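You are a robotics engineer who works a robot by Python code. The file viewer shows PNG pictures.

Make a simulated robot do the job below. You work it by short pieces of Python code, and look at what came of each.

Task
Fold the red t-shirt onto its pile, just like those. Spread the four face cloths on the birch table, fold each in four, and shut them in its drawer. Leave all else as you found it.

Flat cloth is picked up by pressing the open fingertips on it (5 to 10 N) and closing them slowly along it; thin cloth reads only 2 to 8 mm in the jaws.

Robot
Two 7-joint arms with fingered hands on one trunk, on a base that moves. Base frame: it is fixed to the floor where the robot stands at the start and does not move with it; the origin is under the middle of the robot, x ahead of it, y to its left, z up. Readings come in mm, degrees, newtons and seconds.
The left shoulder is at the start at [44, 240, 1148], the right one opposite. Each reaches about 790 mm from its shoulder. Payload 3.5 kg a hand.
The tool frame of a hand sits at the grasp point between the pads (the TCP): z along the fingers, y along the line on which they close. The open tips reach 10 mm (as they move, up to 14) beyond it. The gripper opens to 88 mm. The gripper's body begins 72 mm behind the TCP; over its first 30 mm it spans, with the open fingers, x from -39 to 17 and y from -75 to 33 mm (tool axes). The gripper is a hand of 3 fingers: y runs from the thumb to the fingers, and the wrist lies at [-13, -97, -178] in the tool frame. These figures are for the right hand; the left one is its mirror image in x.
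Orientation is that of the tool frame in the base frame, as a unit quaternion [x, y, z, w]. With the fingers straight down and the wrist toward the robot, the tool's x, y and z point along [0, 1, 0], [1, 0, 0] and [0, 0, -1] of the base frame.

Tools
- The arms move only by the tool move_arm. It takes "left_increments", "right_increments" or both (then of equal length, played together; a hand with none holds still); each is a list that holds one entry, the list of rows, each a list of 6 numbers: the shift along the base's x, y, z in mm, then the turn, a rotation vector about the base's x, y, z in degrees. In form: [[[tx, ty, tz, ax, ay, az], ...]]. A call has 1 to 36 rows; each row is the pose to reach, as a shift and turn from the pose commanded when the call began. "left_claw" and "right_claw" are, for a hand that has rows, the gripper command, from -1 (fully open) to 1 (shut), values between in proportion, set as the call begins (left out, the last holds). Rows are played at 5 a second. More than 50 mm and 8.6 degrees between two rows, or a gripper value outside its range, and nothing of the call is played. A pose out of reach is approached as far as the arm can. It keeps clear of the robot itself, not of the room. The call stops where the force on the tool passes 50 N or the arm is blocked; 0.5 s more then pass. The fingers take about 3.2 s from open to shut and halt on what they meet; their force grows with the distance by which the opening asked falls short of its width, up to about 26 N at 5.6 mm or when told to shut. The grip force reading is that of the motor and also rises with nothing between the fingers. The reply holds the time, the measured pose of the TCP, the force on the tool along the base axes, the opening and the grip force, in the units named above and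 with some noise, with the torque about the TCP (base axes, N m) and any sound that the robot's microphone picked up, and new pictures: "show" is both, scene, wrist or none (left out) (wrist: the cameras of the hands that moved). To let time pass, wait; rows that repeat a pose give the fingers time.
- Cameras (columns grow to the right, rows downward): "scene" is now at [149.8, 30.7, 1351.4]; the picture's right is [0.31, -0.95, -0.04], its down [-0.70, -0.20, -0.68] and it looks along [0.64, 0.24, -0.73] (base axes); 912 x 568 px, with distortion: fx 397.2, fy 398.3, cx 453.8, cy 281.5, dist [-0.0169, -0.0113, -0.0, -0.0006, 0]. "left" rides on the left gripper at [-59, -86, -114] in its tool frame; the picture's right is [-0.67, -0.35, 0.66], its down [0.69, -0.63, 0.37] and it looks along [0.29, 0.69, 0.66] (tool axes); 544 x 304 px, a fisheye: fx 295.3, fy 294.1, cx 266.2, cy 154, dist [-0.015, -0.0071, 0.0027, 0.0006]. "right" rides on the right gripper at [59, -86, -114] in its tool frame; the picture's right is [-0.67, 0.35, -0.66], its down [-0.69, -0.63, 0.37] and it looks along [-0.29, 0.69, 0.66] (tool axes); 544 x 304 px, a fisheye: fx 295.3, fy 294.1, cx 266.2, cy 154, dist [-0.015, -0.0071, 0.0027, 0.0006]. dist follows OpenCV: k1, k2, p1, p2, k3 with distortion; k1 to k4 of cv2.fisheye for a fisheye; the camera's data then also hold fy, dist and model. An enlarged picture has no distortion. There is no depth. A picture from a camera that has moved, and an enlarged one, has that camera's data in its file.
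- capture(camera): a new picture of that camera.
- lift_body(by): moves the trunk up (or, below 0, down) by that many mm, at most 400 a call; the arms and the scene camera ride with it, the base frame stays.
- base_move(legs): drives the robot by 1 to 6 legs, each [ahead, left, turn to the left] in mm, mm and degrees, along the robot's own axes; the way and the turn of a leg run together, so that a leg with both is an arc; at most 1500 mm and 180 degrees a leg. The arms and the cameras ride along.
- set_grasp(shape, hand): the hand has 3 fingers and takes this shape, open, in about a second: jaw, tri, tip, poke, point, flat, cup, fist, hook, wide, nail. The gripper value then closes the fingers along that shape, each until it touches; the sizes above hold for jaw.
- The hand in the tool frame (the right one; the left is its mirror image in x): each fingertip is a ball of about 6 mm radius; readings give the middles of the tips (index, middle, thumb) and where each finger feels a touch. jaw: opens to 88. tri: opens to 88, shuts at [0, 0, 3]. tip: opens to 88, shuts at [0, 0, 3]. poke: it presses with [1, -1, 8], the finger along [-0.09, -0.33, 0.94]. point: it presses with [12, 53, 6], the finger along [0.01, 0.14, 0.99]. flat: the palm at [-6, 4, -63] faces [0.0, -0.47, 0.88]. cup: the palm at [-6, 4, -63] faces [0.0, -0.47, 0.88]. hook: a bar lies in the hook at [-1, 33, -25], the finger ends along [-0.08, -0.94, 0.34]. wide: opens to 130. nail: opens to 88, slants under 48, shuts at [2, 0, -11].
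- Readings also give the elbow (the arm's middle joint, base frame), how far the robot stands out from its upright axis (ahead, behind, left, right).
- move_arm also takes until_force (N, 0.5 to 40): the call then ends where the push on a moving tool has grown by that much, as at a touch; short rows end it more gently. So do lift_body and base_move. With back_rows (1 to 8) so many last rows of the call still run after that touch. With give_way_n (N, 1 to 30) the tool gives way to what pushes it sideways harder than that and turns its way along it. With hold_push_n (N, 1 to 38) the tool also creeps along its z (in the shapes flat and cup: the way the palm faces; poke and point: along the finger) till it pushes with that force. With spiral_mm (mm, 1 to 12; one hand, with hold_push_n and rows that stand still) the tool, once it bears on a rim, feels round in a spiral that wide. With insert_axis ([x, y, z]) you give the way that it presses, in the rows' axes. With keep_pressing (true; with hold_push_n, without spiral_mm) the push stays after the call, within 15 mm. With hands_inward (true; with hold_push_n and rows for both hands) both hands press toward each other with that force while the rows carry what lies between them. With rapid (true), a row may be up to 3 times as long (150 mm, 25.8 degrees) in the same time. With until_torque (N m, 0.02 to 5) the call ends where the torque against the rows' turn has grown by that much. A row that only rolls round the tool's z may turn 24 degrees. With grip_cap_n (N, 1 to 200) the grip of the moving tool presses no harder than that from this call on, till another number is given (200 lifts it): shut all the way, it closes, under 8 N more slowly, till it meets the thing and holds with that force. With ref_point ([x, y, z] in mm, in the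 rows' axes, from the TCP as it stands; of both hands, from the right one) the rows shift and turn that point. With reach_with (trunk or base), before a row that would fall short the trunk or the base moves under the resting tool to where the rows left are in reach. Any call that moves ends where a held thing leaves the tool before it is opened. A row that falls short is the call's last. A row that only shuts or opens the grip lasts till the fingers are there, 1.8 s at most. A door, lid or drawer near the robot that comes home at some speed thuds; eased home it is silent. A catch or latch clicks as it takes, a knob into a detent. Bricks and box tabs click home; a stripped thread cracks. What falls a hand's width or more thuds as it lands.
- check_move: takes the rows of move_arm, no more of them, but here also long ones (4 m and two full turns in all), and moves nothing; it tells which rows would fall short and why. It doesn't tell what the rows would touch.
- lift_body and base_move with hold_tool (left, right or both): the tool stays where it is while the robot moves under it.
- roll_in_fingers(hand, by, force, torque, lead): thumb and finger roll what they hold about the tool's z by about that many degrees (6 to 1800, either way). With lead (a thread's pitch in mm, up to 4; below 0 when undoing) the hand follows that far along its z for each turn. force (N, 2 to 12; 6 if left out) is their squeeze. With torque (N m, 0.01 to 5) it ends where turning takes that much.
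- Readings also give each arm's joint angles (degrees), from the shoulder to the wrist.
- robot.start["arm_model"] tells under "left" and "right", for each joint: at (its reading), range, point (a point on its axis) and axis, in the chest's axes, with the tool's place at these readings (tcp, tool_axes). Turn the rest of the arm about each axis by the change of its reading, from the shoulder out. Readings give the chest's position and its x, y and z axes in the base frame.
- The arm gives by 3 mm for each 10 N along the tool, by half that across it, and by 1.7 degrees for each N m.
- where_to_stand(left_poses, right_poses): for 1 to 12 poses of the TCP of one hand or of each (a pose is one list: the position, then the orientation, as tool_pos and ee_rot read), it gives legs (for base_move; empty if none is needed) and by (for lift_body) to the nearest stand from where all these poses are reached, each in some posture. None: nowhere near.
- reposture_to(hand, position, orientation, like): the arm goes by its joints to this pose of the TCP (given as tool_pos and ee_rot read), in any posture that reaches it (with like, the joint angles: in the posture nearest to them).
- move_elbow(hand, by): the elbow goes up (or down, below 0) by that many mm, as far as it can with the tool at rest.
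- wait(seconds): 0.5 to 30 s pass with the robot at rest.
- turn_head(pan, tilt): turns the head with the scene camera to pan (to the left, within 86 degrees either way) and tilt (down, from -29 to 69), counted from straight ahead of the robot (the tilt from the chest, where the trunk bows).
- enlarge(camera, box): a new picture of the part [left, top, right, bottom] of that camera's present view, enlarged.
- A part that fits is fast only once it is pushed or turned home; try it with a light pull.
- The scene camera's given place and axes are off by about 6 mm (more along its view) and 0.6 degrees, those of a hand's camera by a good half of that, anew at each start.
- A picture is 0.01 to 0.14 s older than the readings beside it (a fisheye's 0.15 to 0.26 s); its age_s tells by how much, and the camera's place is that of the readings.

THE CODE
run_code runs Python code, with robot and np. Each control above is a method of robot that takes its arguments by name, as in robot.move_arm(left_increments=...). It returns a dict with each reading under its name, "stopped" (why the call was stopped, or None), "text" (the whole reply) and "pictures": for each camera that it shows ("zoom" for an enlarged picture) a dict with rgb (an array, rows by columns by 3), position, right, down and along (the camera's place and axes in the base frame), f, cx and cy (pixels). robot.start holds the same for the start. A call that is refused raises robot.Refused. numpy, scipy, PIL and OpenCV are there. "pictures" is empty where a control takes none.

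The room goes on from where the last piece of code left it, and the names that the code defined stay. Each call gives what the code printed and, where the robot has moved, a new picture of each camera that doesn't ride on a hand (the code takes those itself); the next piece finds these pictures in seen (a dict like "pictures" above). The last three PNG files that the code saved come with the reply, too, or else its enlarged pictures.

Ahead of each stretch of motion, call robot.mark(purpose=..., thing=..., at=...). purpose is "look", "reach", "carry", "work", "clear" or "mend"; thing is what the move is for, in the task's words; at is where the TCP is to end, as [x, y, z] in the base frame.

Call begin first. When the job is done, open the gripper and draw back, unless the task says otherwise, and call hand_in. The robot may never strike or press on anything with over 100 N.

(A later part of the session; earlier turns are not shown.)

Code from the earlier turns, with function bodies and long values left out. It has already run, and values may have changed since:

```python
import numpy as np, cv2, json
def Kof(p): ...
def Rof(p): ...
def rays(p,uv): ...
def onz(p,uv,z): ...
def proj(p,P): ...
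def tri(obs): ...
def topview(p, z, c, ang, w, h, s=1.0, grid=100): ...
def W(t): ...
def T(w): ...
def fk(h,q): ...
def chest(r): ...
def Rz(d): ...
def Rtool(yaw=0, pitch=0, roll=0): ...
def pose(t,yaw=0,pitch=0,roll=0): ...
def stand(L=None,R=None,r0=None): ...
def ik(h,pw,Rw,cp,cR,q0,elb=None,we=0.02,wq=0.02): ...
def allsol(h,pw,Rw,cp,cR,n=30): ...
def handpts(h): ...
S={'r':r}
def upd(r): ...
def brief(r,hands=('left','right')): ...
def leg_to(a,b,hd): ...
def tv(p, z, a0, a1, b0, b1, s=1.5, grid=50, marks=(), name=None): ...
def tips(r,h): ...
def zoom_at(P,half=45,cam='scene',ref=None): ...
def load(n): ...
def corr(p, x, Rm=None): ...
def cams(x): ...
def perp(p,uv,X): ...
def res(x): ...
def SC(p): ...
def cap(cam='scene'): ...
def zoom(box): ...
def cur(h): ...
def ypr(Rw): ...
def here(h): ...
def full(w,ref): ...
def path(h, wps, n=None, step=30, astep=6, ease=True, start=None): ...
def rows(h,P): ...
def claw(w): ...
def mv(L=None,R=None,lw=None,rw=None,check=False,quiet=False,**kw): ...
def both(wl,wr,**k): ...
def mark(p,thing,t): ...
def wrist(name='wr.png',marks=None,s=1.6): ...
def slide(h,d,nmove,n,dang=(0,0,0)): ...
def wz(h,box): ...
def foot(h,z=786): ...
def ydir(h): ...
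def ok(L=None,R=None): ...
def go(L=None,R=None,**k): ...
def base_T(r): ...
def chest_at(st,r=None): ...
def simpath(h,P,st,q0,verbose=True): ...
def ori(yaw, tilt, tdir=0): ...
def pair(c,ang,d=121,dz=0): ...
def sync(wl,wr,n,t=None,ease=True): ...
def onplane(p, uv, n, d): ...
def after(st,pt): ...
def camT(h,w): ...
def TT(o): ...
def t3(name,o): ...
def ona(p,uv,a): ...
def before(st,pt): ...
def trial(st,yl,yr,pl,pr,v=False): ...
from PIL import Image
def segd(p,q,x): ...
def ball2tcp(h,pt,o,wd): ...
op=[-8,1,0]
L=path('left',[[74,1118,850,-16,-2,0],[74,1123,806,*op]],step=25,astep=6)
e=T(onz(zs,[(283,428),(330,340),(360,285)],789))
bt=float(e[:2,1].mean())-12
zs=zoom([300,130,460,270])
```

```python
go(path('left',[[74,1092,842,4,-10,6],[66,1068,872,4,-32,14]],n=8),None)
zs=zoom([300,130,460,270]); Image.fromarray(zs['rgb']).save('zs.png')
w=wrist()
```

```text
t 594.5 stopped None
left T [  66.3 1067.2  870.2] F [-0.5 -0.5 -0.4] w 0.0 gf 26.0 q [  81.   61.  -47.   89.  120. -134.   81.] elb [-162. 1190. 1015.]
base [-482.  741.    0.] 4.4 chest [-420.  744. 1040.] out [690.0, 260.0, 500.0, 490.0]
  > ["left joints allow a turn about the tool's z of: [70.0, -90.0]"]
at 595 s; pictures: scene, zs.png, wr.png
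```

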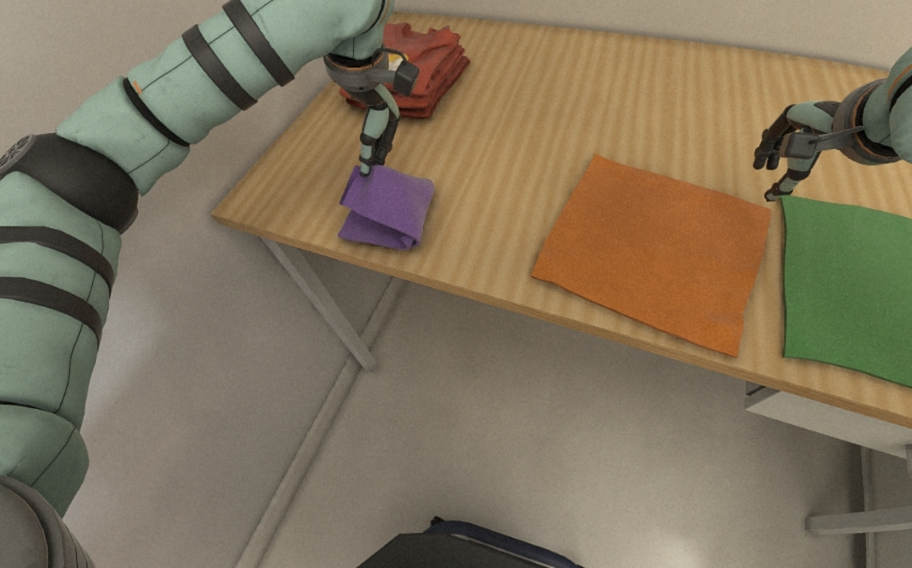

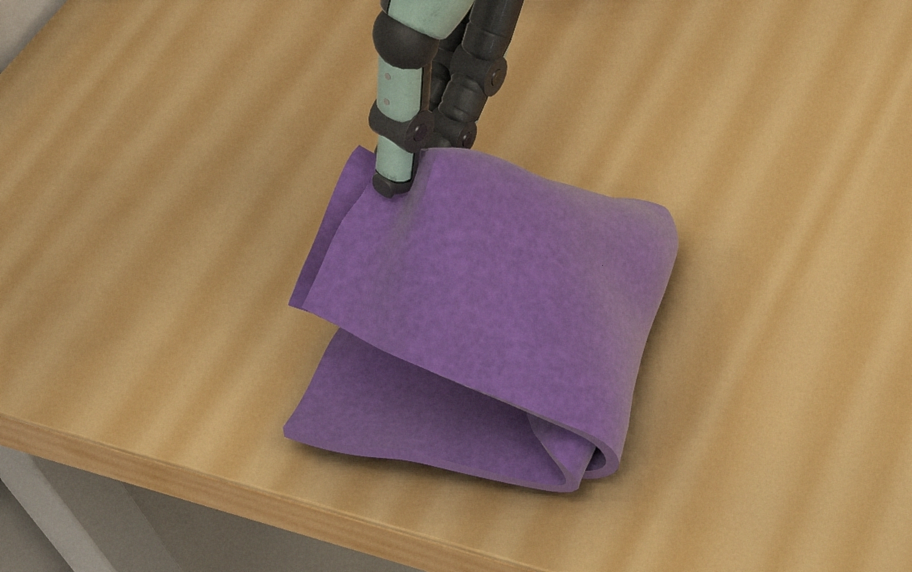

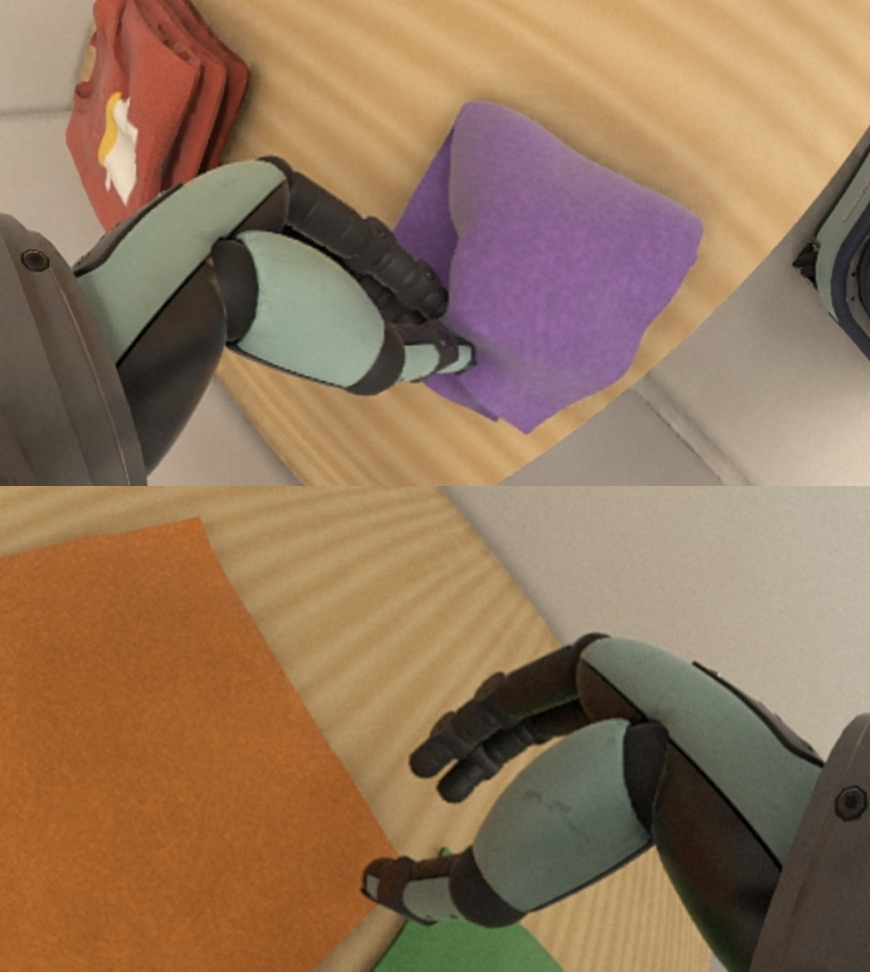

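```python
go(path('left',[[66,1088,842,4,-25,10],[72,1099,822,4,-16,4],[75,1102,810,4,-5,0]],n=9),None)
zs=zoom([300,130,460,270]); Image.fromarray(zs['rgb']).save('zs.png')
w=wrist()
```

```text
t 596.7 stopped None
left T [  74.3 1101.8  812.1] F [-1.5 -0.   3.1] w 0.0 gf 26.4 q [ 48.  66. -21. 106.  83. -95.  65.] elb [-257. 1240.  936.]
base [-482.  741.    0.] 4.4 chest [-421.  744. 1039.] out [690.0, 260.0, 560.0, 490.0]
  > ["left joints allow a turn about the tool's z of: [120.0, -70.0]"]
at 597 s; pictures: scene, zs.png, wr.png
```

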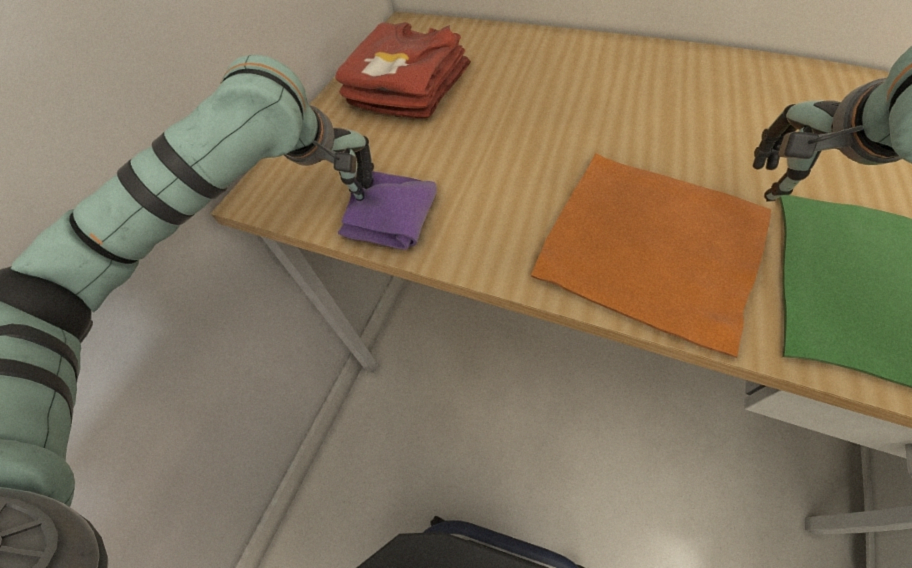

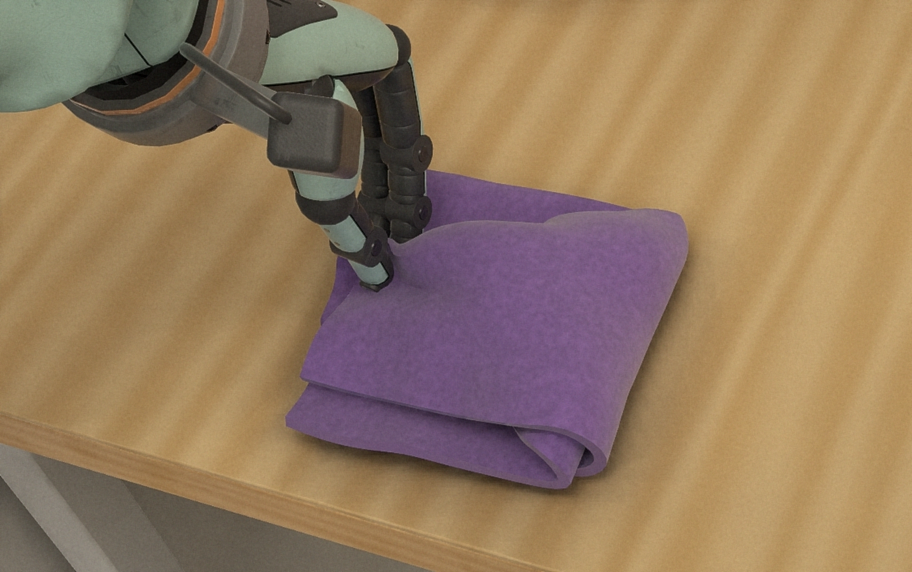

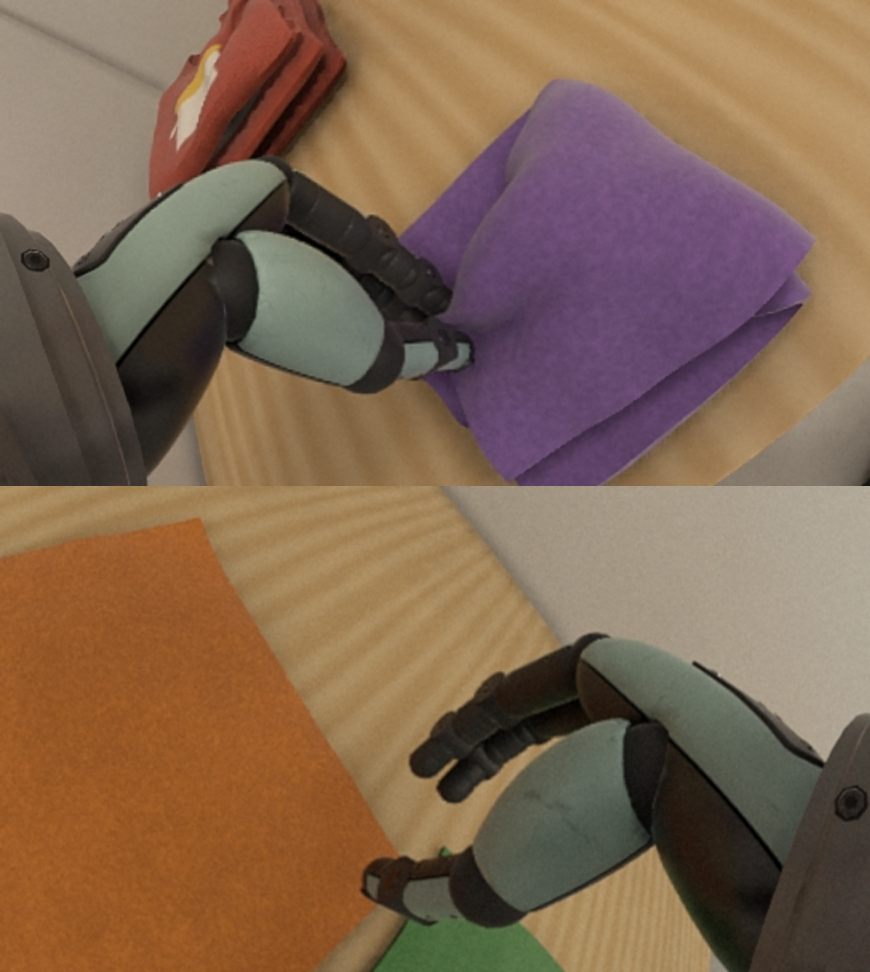

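```python
mv(slide('left',[0,0,3],2,7,dang=(0,5,0)),None,lw=60)
go(path('left',[[74,1104,862,4,0,-6]],n=4),None)
zs=zoom([310,150,450,265]); Image.fromarray(zs['rgb']).save('zs.png')
w=wrist()
```

```text
t 598.5 stopped None
left T [  74.5 1102.2  813.2] F [-0.1 -0.1  0.5] w 57.1 gf 0.0 q [ 44.  66. -19. 110.  77. -90.  65.] elb [-270. 1245.  931.]
base [-482.  741.    0.] 4.4 chest [-420.  744. 1039.] out [690.0, 260.0, 560.0, 490.0]
  > ["left joints allow a turn about the tool's z of: [130.0, -70.0]"]
t 599.8 stopped None
left T [  74.2 1103.5  862.4] F [ 0.4 -0.8 -0.7] w 61.6 gf 0.1 q [ 45.  70. -13. 109.  87. -91.  66.] elb [-271. 1253.  952.]
base [-482.  741.    0.] 4.4 chest [-420.  744. 1040.] out [690.0, 260.0, 570.0, 490.0]
  > ["left joints allow a turn about the tool's z of: [110.0, -70.0]"]
at 600 s; pictures: scene, zs.png, wr.png
```

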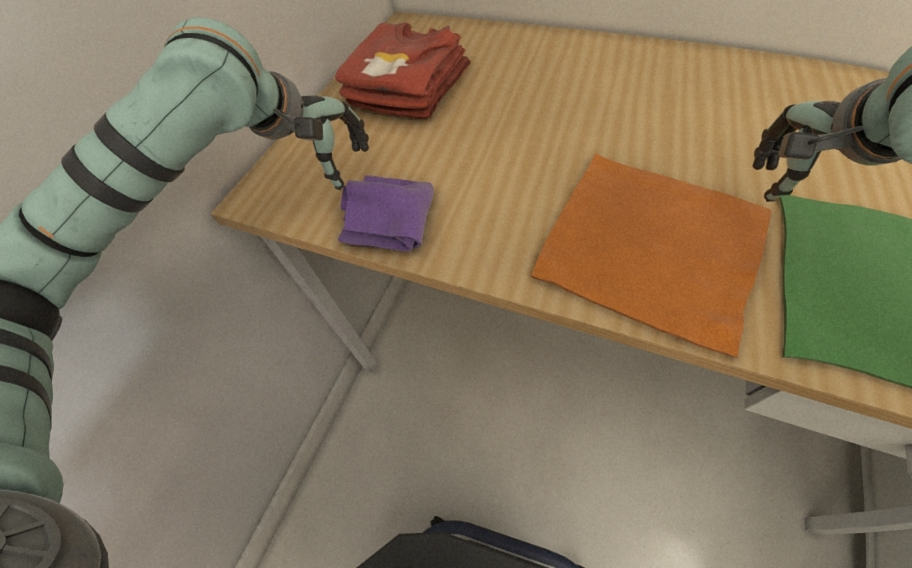

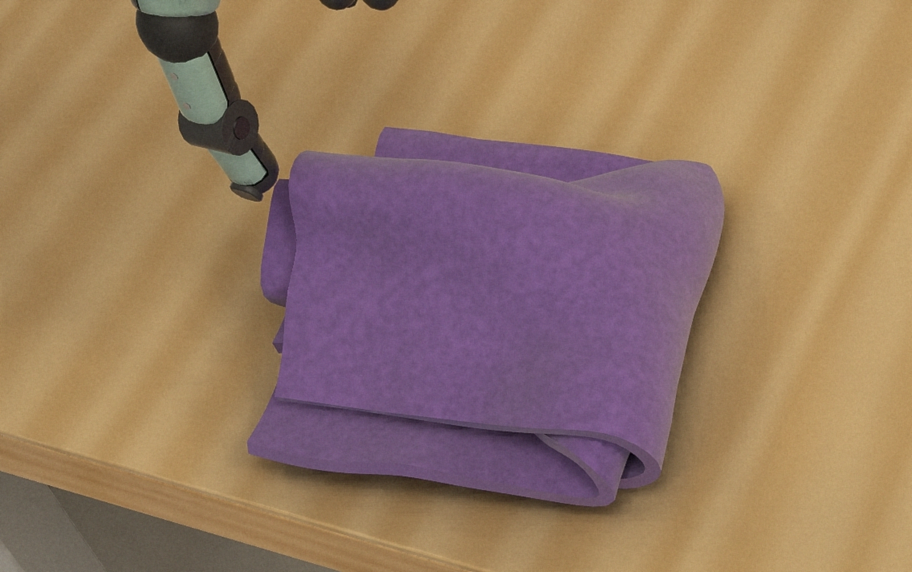

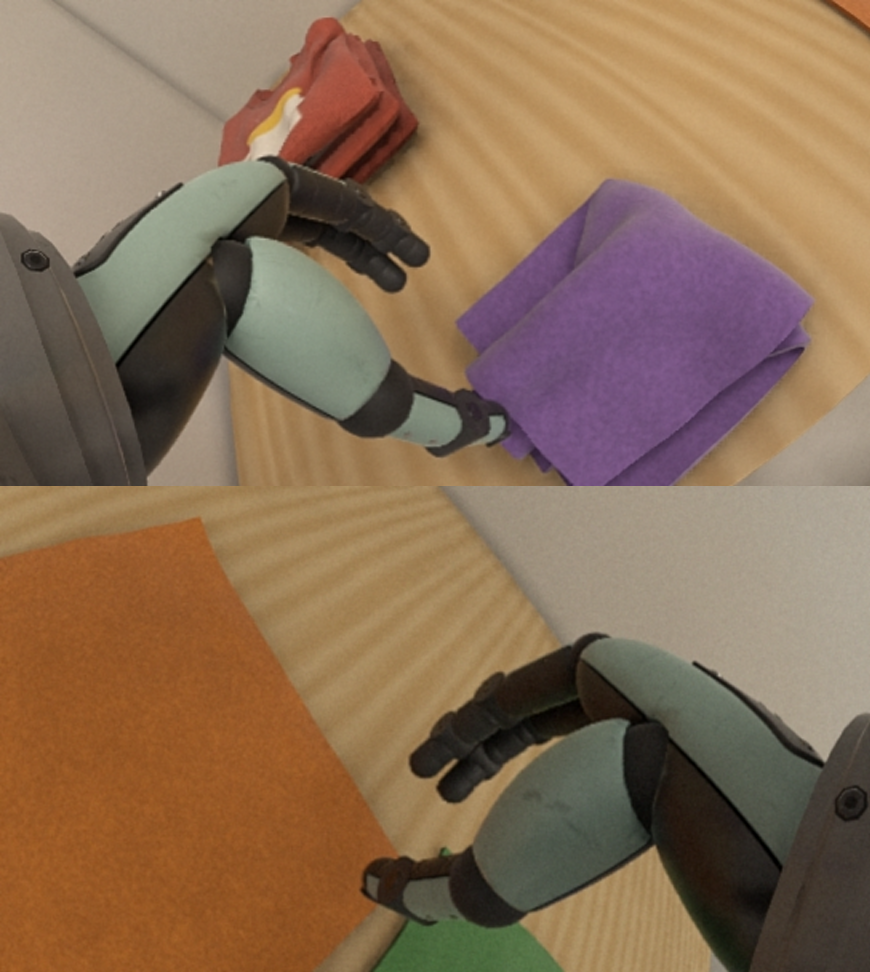

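```python
p1=cap('scene'); tv(p1,784,-40,300,520,880,s=2.2,grid=20,name='c0.png')
mark('reach','orange face cloth',[114,596,795])
L,R=both([[110,960,875,0,0,0],[146,803,850,-8,1,0]],[[140,602,868,0,2,0],[114,596,850,-8,1,0]],n=11)
go(L,R,lw=36,rw=36)
w=wrist()
Image.fromarray(np.hstack([tv(w['left'],784,-40,300,520,880,s=2,grid=20),tv(w['right'],784,-40,300,520,880,s=2,grid=20)])).save('c1.png')
```

```text
t 603.1 stopped None
left T [146.2 803.5 849.5] F [ 0.1  1.  -1.7] w 35.5 gf 0.0 q [  80.   30.  -45.   91.   70. -105.   83.] elb [-106. 1058.  939.]
right T [114.  594.6 850.1] F [ 1.2  0.8 -0.5] w 34.0 gf 0.1 q [  78.   62.  -54.  115.   82. -109.  113.] elb [-105.  334.  999.]
base [-482.  741.    0.] 4.4 chest [-420.  743. 1039.] out [680.0, 260.0, 360.0, 500.0]
  > ["left joints allow a turn about the tool's z of: [110.0, -60.0]", "right joints allow a turn about the tool's z of: [40.0, -150.0]"]
at 603 s; pictures: scene, c0.png, wr.png, c1.png
```

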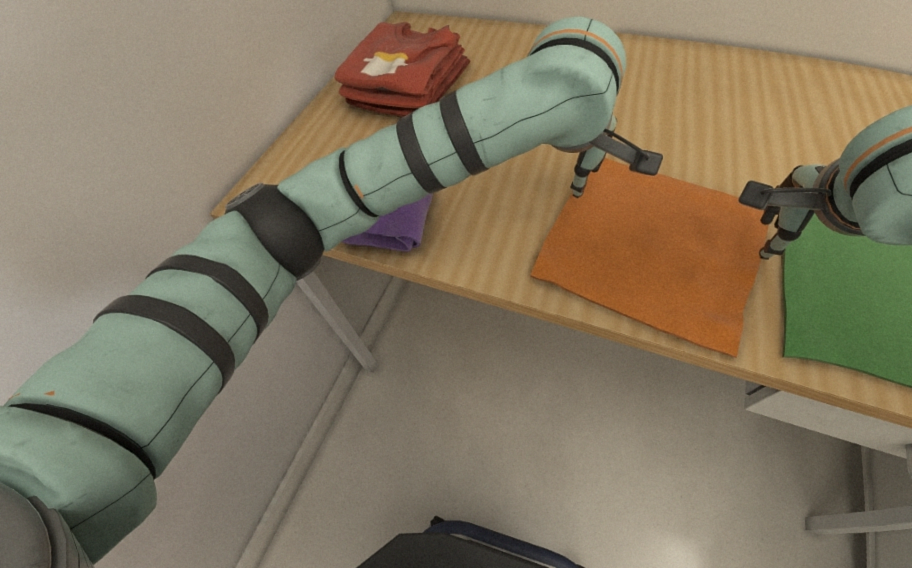

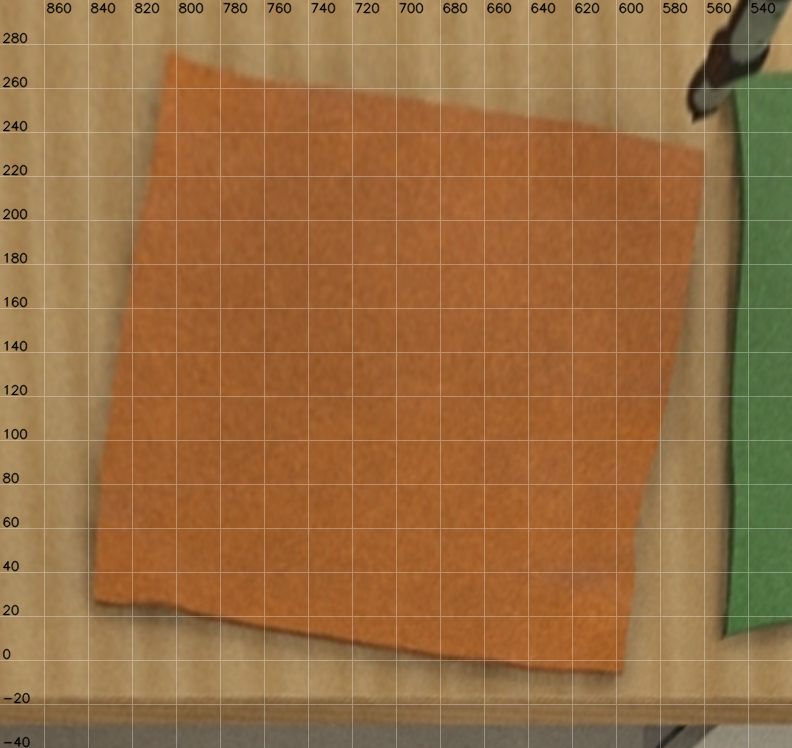

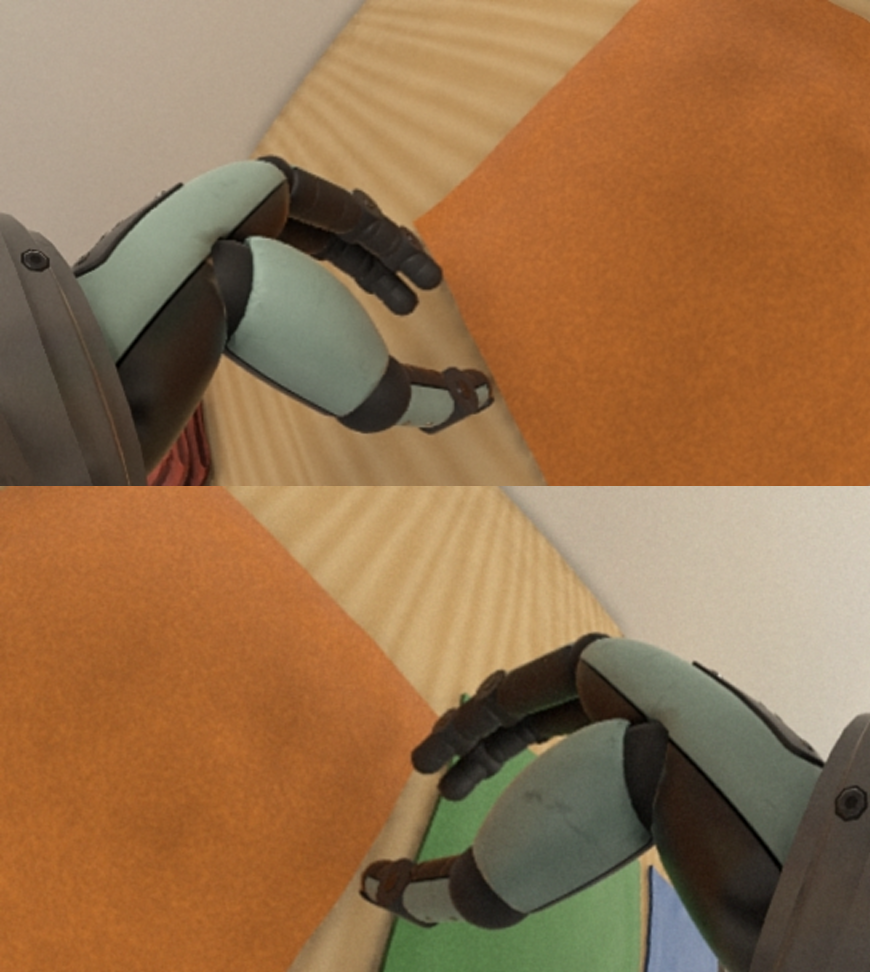

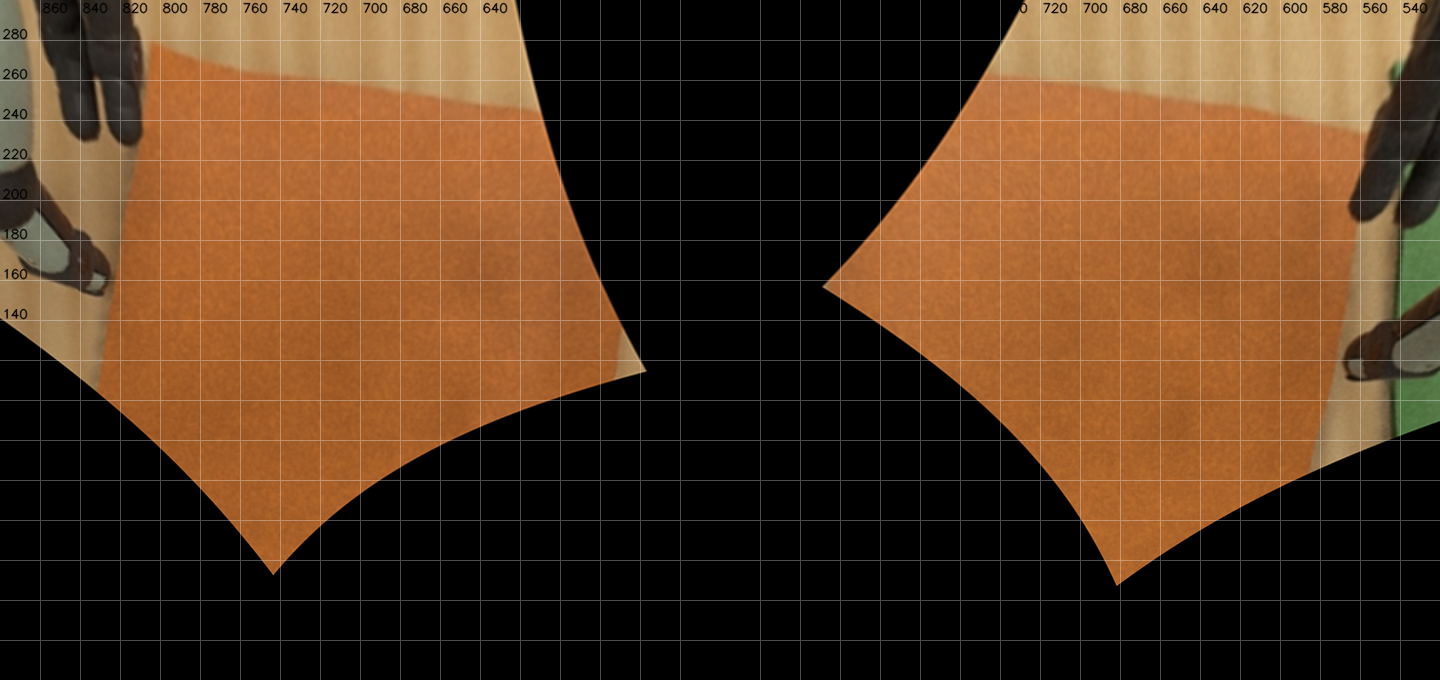

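```python
L,R=both([[147,805,800,-8,1,0]],[[114,596,800,-8,1,0]],n=4)
go(L,R)
mv(slide('left',[0,0,0],1,4),slide('right',[0,0,0],1,4),hold_push_n=6)
r=mv(slide('left',[0,0,0],1,8),slide('right',[0,0,0],1,8),lw=0,rw=0,hold_push_n=6)
mark('work','orange face cloth',[-65,590,915])
wl=[[140,804,850,-7,0,0],[100,803,910,-5,0,0],[10,800,925,-2,-2,0],[-65,799,915,0,-4,0]]
wr=[[112,596,850,-7,0,0],[85,594,910,-5,0,0],[5,591,925,-2,-2,0],[-65,590,915,0,-4,0]]
L,R=sync(wl,wr,n=14)
go(L,R)
w=wrist()
```

```text
t 604.3 stopped None
left T [147.5 805.3 800. ] F [-0.7  1.1 -1.1] w 35.5 gf 0.0 q [ 75.  29. -47.  90.  63. -98.  80.] elb [-116. 1060.  914.]
right T [114.  595.6 799.7] F [ 1.1  0.4 -0.9] w 34.0 gf 0.1 q [  72.   59.  -56.  114.   72. -104.  112.] elb [-111.  336.  970.]
base [-482.  741.    0.] 4.4 chest [-420.  743. 1039.] out [680.0, 260.0, 360.0, 500.0]
  > ["left joints allow a turn about the tool's z of: [110.0, -90.0]", "right joints allow a turn about the tool's z of: [40.0, -170.0]"]
t 605.6 stopped None
left T [146.8 805.5 792.4] F [0.8 0.2 5.1] w 35.8 gf 0.1 q [ 74.  29. -47.  89.  62. -96.  79.] elb [-118. 1060.  910.]
right T [113.8 596.5 792.6] F [1.1 0.7 3.6] w 35.6 gf 0.1 q [  71.   59.  -56.  113.   71. -103.  112.] elb [-111.  336.  965.]
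base [-482.  741.    0.] 4.4 chest [-421.  743. 1039.] out [680.0, 260.0, 360.0, 500.0]
  > ["left joints allow a turn about the tool's z of: [100.0, -90.0]", "right joints allow a turn about the tool's z of: [40.0, -170.0]"]
t 609.6 stopped None
left T [146.9 804.9 792.4] F [-0.5  0.6  5.8] w 0.0 gf 25.9 q [ 74.  29. -47.  89.  62. -96.  79.] elb [-118. 1058.  910.]
right T [113.7 597.2 792.2] F [-0.5 -0.6  5.9] w 0.0 gf 25.9 q [  71.   59.  -56.  113.   71. -102.  112.] elb [-111.  337.  964.]
base [-482.  741.    0.] 4.4 chest [-422.  743. 1039.] out [670.0, 260.0, 360.0, 500.0]
  > ["left joints allow a turn about the tool's z of: [100.0, -90.0]", "right joints allow a turn about the tool's z of: [40.0, -170.0]"]
Traceback (most recent call last):
  File "code258", line 9, in <module>
    go(L,R)
    ~~^^^^^
  File "code51", line 9, in go
    ok(L,R); return mv(L,R,**k)
    ~~^^^^^
  File "code51", line 7, in ok
    if 'every row is in reach' not in t: raise RuntimeError('\n'.join(l for l in t.split('\n') if 'fingertips' not in l))
                                         ^^^^^^^^^^^^^^^^^^^^^^^^^^^^^^^^^^^^^^^^^^^^^^^^^^^^^^^^^^^^^^^^^^^^^^^^^^^^^^^^
RuntimeError: right hand would fall short: row 13, 14 (row 13: joint 4 at its end (1 is at the shoulder); short by 13.0 mm and 1.0 degrees; another posture of the arm reaches the last pose; with reach_with the robot looks for a place from which the rows are in reach)
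at 610 s; pictures: scene
```

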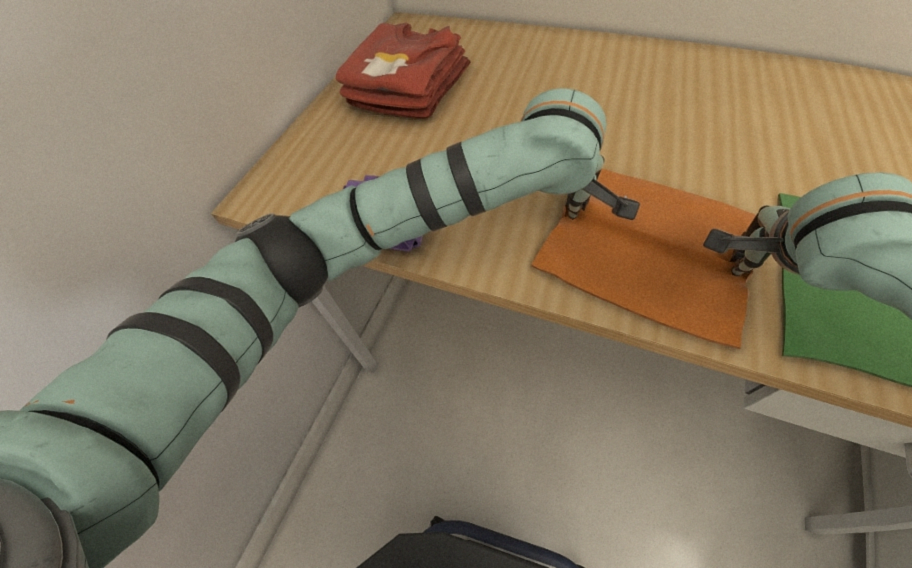

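```python
def drape_wps(bl,br,pit=-18,an=-58):
    wl=[[140,804,850,-7,-2,0],[100,803,908,-5,-6,0],[15,bl,922,-2,-12,0],[an,bl,905,0,pit,0],[an-4,bl,850,0,pit,0]]
    wr=[[112,596,850,-7,-2,0],[85,594,908,-5,-6,0],[10,br,922,-2,-12,0],[an,br,905,0,pit,0],[an-4,br,850,0,pit,0]]
    return wl,wr
wl,wr=drape_wps(805,596)
L,R=sync(wl+[[-20,805,822,0,-18,0],[60,805,815,0,-18,0]],wr+[[-20,596,822,0,-18,0],[60,596,815,0,-18,0]],n=24)
mv(L,R,check=True)
for h,P in (('left',L),('right',R)):
    o=simpath(h,P,base_T(S['r']),S['r'][h+'_joint angles'],verbose=False); print(h,[x[3].round().tolist() for x in o][::4],o[15][0].round())
```

```text
every row is in reach
left [[-115.0, 1056.0, 916.0], [-100.0, 1052.0, 953.0], [-94.0, 1072.0, 1003.0], [-101.0, 1098.0, 1051.0], [-107.0, 1101.0, 994.0], [-108.0, 1085.0, 960.0]] [  91.   43.  -61.  125.  113. -125.  135.]
right [[-108.0, 337.0, 969.0], [-101.0, 335.0, 1009.0], [-109.0, 322.0, 1052.0], [-129.0, 302.0, 1077.0], [-130.0, 298.0, 1031.0], [-119.0, 314.0, 1001.0]] [  82.   73.  -56.  140.  111. -112.  126.]
at 610 s; pictures: scene
```

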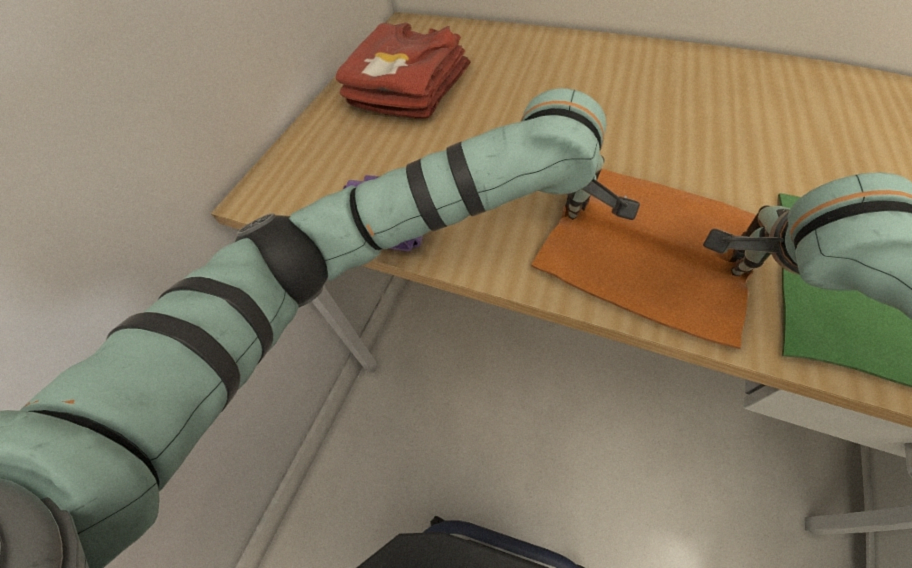

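```python
L,R=sync(wl,wr,n=16)
go(L,R)
w=wrist()
```

```text
t 613.2 stopped None
left T [-62.  805.2 846.9] F [-0.4  0.3  0. ] w 0.0 gf 25.8 q [  88.   42.  -60.  125.  113. -128.  138.] elb [-105. 1101.  995.]
right T [-61.9 594.8 846. ] F [ 1.   0.6 -0.6] w 0.0 gf 25.7 q [  80.   73.  -56.  141.  109. -112.  126.] elb [-134.  297. 1038.]
base [-482.  741.    0.] 4.4 chest [-420.  743. 1039.] out [480.0, 260.0, 390.0, 530.0]
  > ["left joints allow a turn about the tool's z of: [130.0, -80.0]", "right joints allow a turn about the tool's z of: [90.0, -120.0]"]
at 613 s; pictures: scene, wr.png
```

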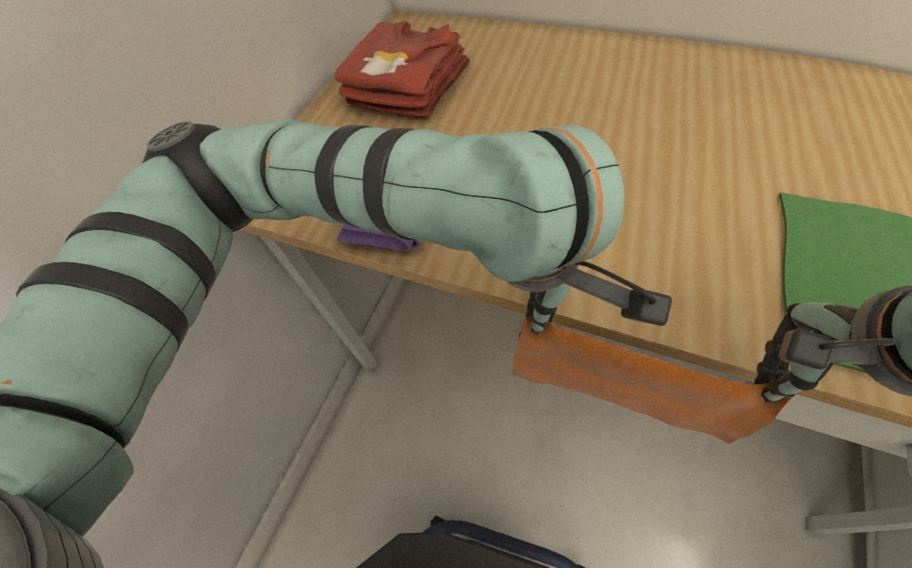

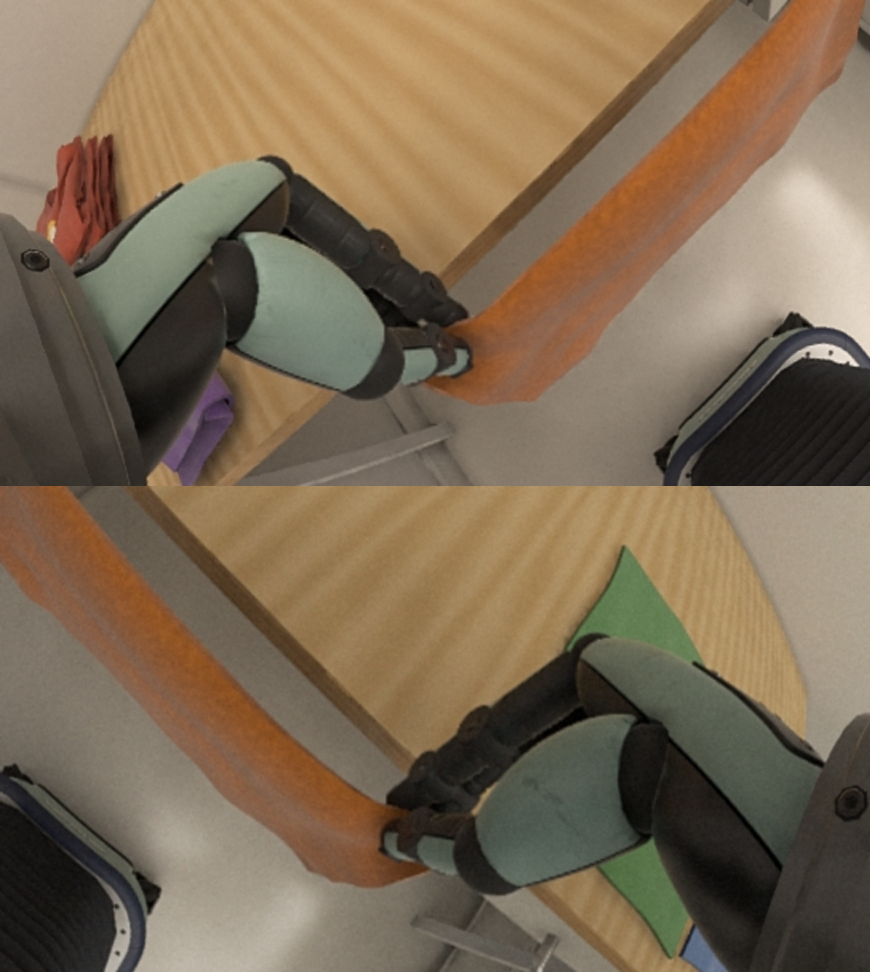

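```python
mark('work','orange face cloth',[135,596,804])
wl=[[-25,805,826,0,-22,0],[55,805,812,0,-26,0],[135,805,804,0,-26,0]]
wr=[[-25,595,826,0,-22,0],[55,595,812,0,-26,0],[135,595,804,0,-26,0]]
L,R=sync(wl,wr,n=11)
go(L,R)
w=wrist('wr0.png')
mark('clear','orange face cloth',[150,590,860])
mv(slide('left',[5,0,7],5,5),slide('right',[5,0,7],5,5),lw=34,rw=34)
L,R=both([[150,805,835,0,-20,0],[140,790,880,-20,-8,0]],[[150,594,835,0,-20,0],[170,540,880,0,-5,0]],n=7)
go(L,R)
w=wrist()
```

```text
t 615.9 stopped None
left T [135.6 804.8 803.9] F [ 0.2 -1.3 -1.4] w 0.0 gf 25.9 q [  86.   22.  -46.   64.   93. -117.   84.] elb [ -91. 1007.  958.]
right T [135.5 594.8 803.9] F [ 1.2  1.6 -0.7] w 0.0 gf 26.1 q [  80.   52.  -53.   85.  104. -108.   85.] elb [-81. 378. 985.]
base [-482.  741.    0.] 4.4 chest [-419.  743. 1039.] out [680.0, 260.0, 310.0, 460.0]
  > ["left joints allow a turn about the tool's z of: [70.0, -50.0]", "right joints allow a turn about the tool's z of: [90.0, -100.0]"]
t 617.3 stopped None
left T [140.7 804.6 810.6] F [ 0.1 -1.  -1.1] w 34.0 gf 0.1 q [  88.   21.  -46.   63.   93. -117.   84.] elb [ -89. 1004.  964.]
right T [140.8 595.8 810.6] F [ 0.6  1.9 -1.4] w 35.5 gf 0.1 q [  81.   52.  -53.   84.  104. -108.   85.] elb [-78. 381. 988.]
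base [-482.  741.    0.] 4.4 chest [-419.  743. 1039.] out [690.0, 260.0, 310.0, 460.0]
  > ["left joints allow a turn about the tool's z of: [70.0, -50.0]", "right joints allow a turn about the tool's z of: [90.0, -90.0]"]
t 619.3 stopped None
left T [140.4 790.4 880.4] F [ 1.4 -1.7 -1.1] w 34.0 gf 0.0 q [  86.   28.  -42.   82.   86. -110.   70.] elb [ -92. 1038.  970.]
right T [170.5 539.4 880.7] F [ 1.   1.3 -2.3] w 35.5 gf 0.0 q [ 78.  64. -46.  97.  90. -99.  82.] elb [-110.  325. 1012.]
base [-482.  741.    0.] 4.4 chest [-419.  743. 1039.] out [690.0, 260.0, 340.0, 510.0]
  > ["left joints allow a turn about the tool's z of: [80.0, -90.0]", "right joints allow a turn about the tool's z of: [100.0, -120.0]"]
at 619 s; pictures: scene, wr0.png, wr.png
```

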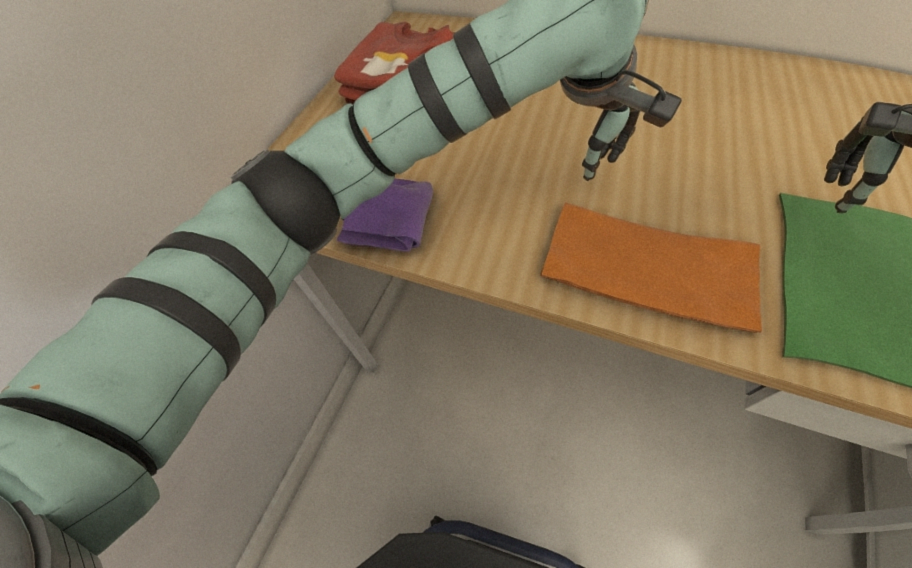

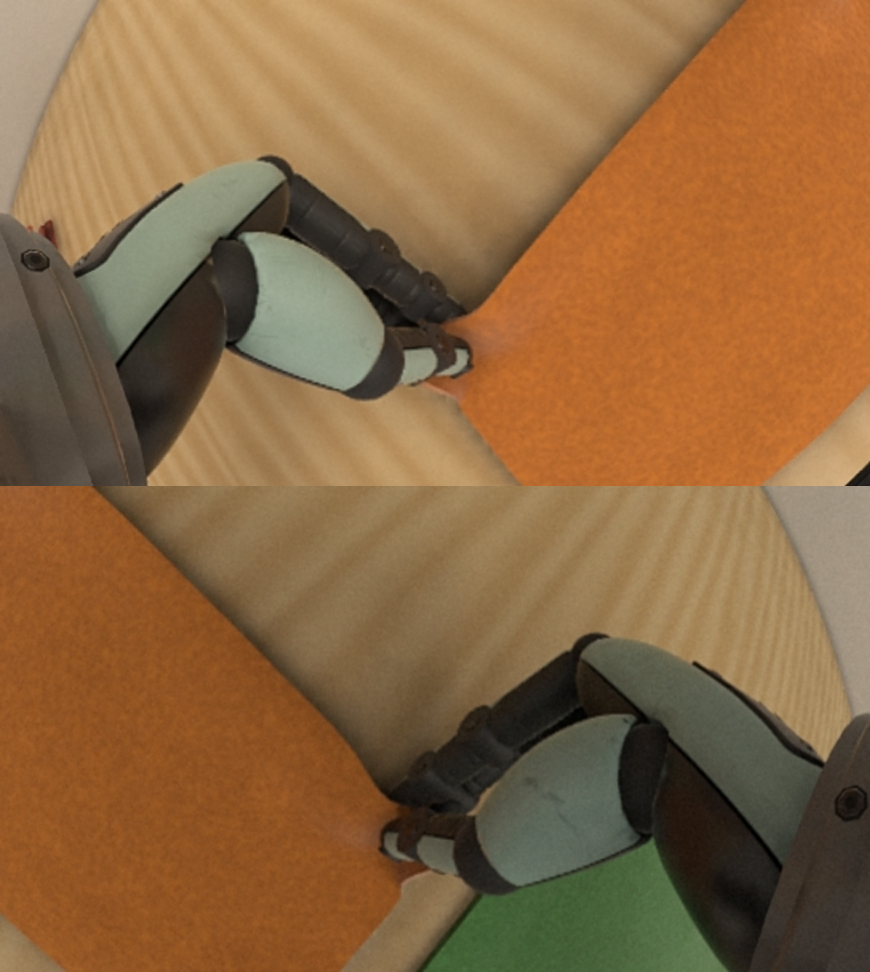

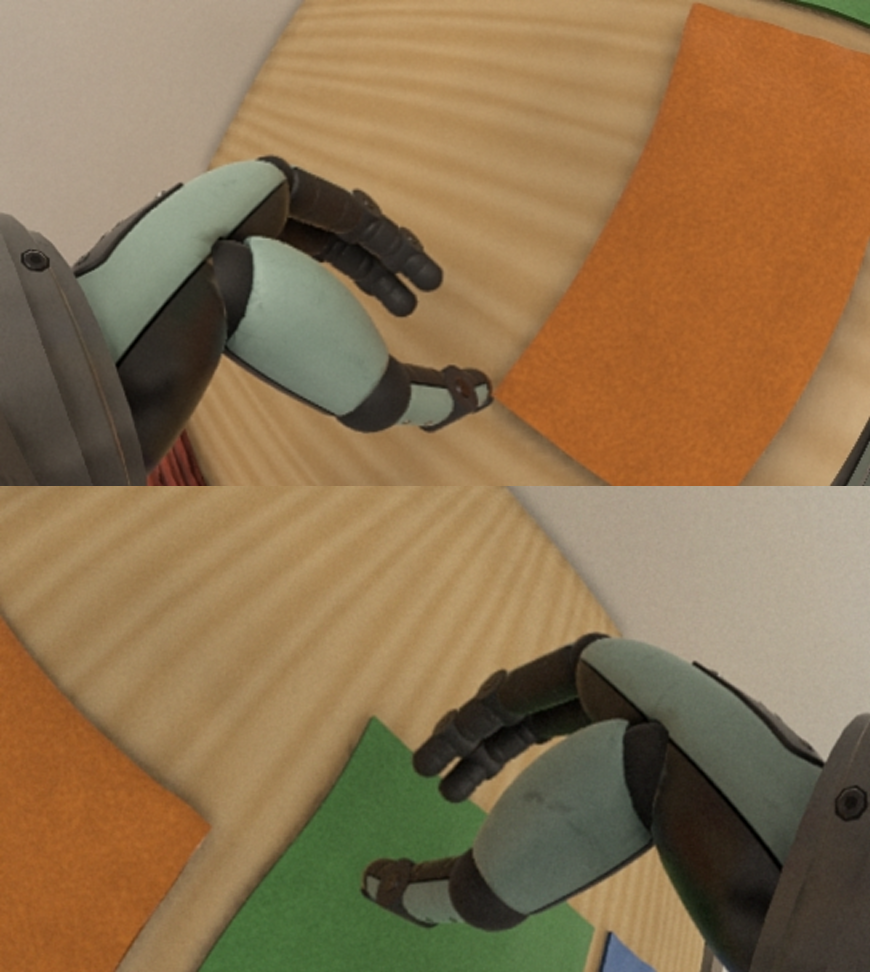

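```python
zs=zoom([525,180,785,350]); Image.fromarray(zs['rgb']).save('zs.png')
Image.fromarray(np.vstack([tv(zs,789,0,180,550,850,s=3,grid=20),tv(w['left'],789,0,180,550,850,s=3,grid=20)])).save('c1.png')
```

```text
at 619 s; pictures: zs.png, c1.png
```

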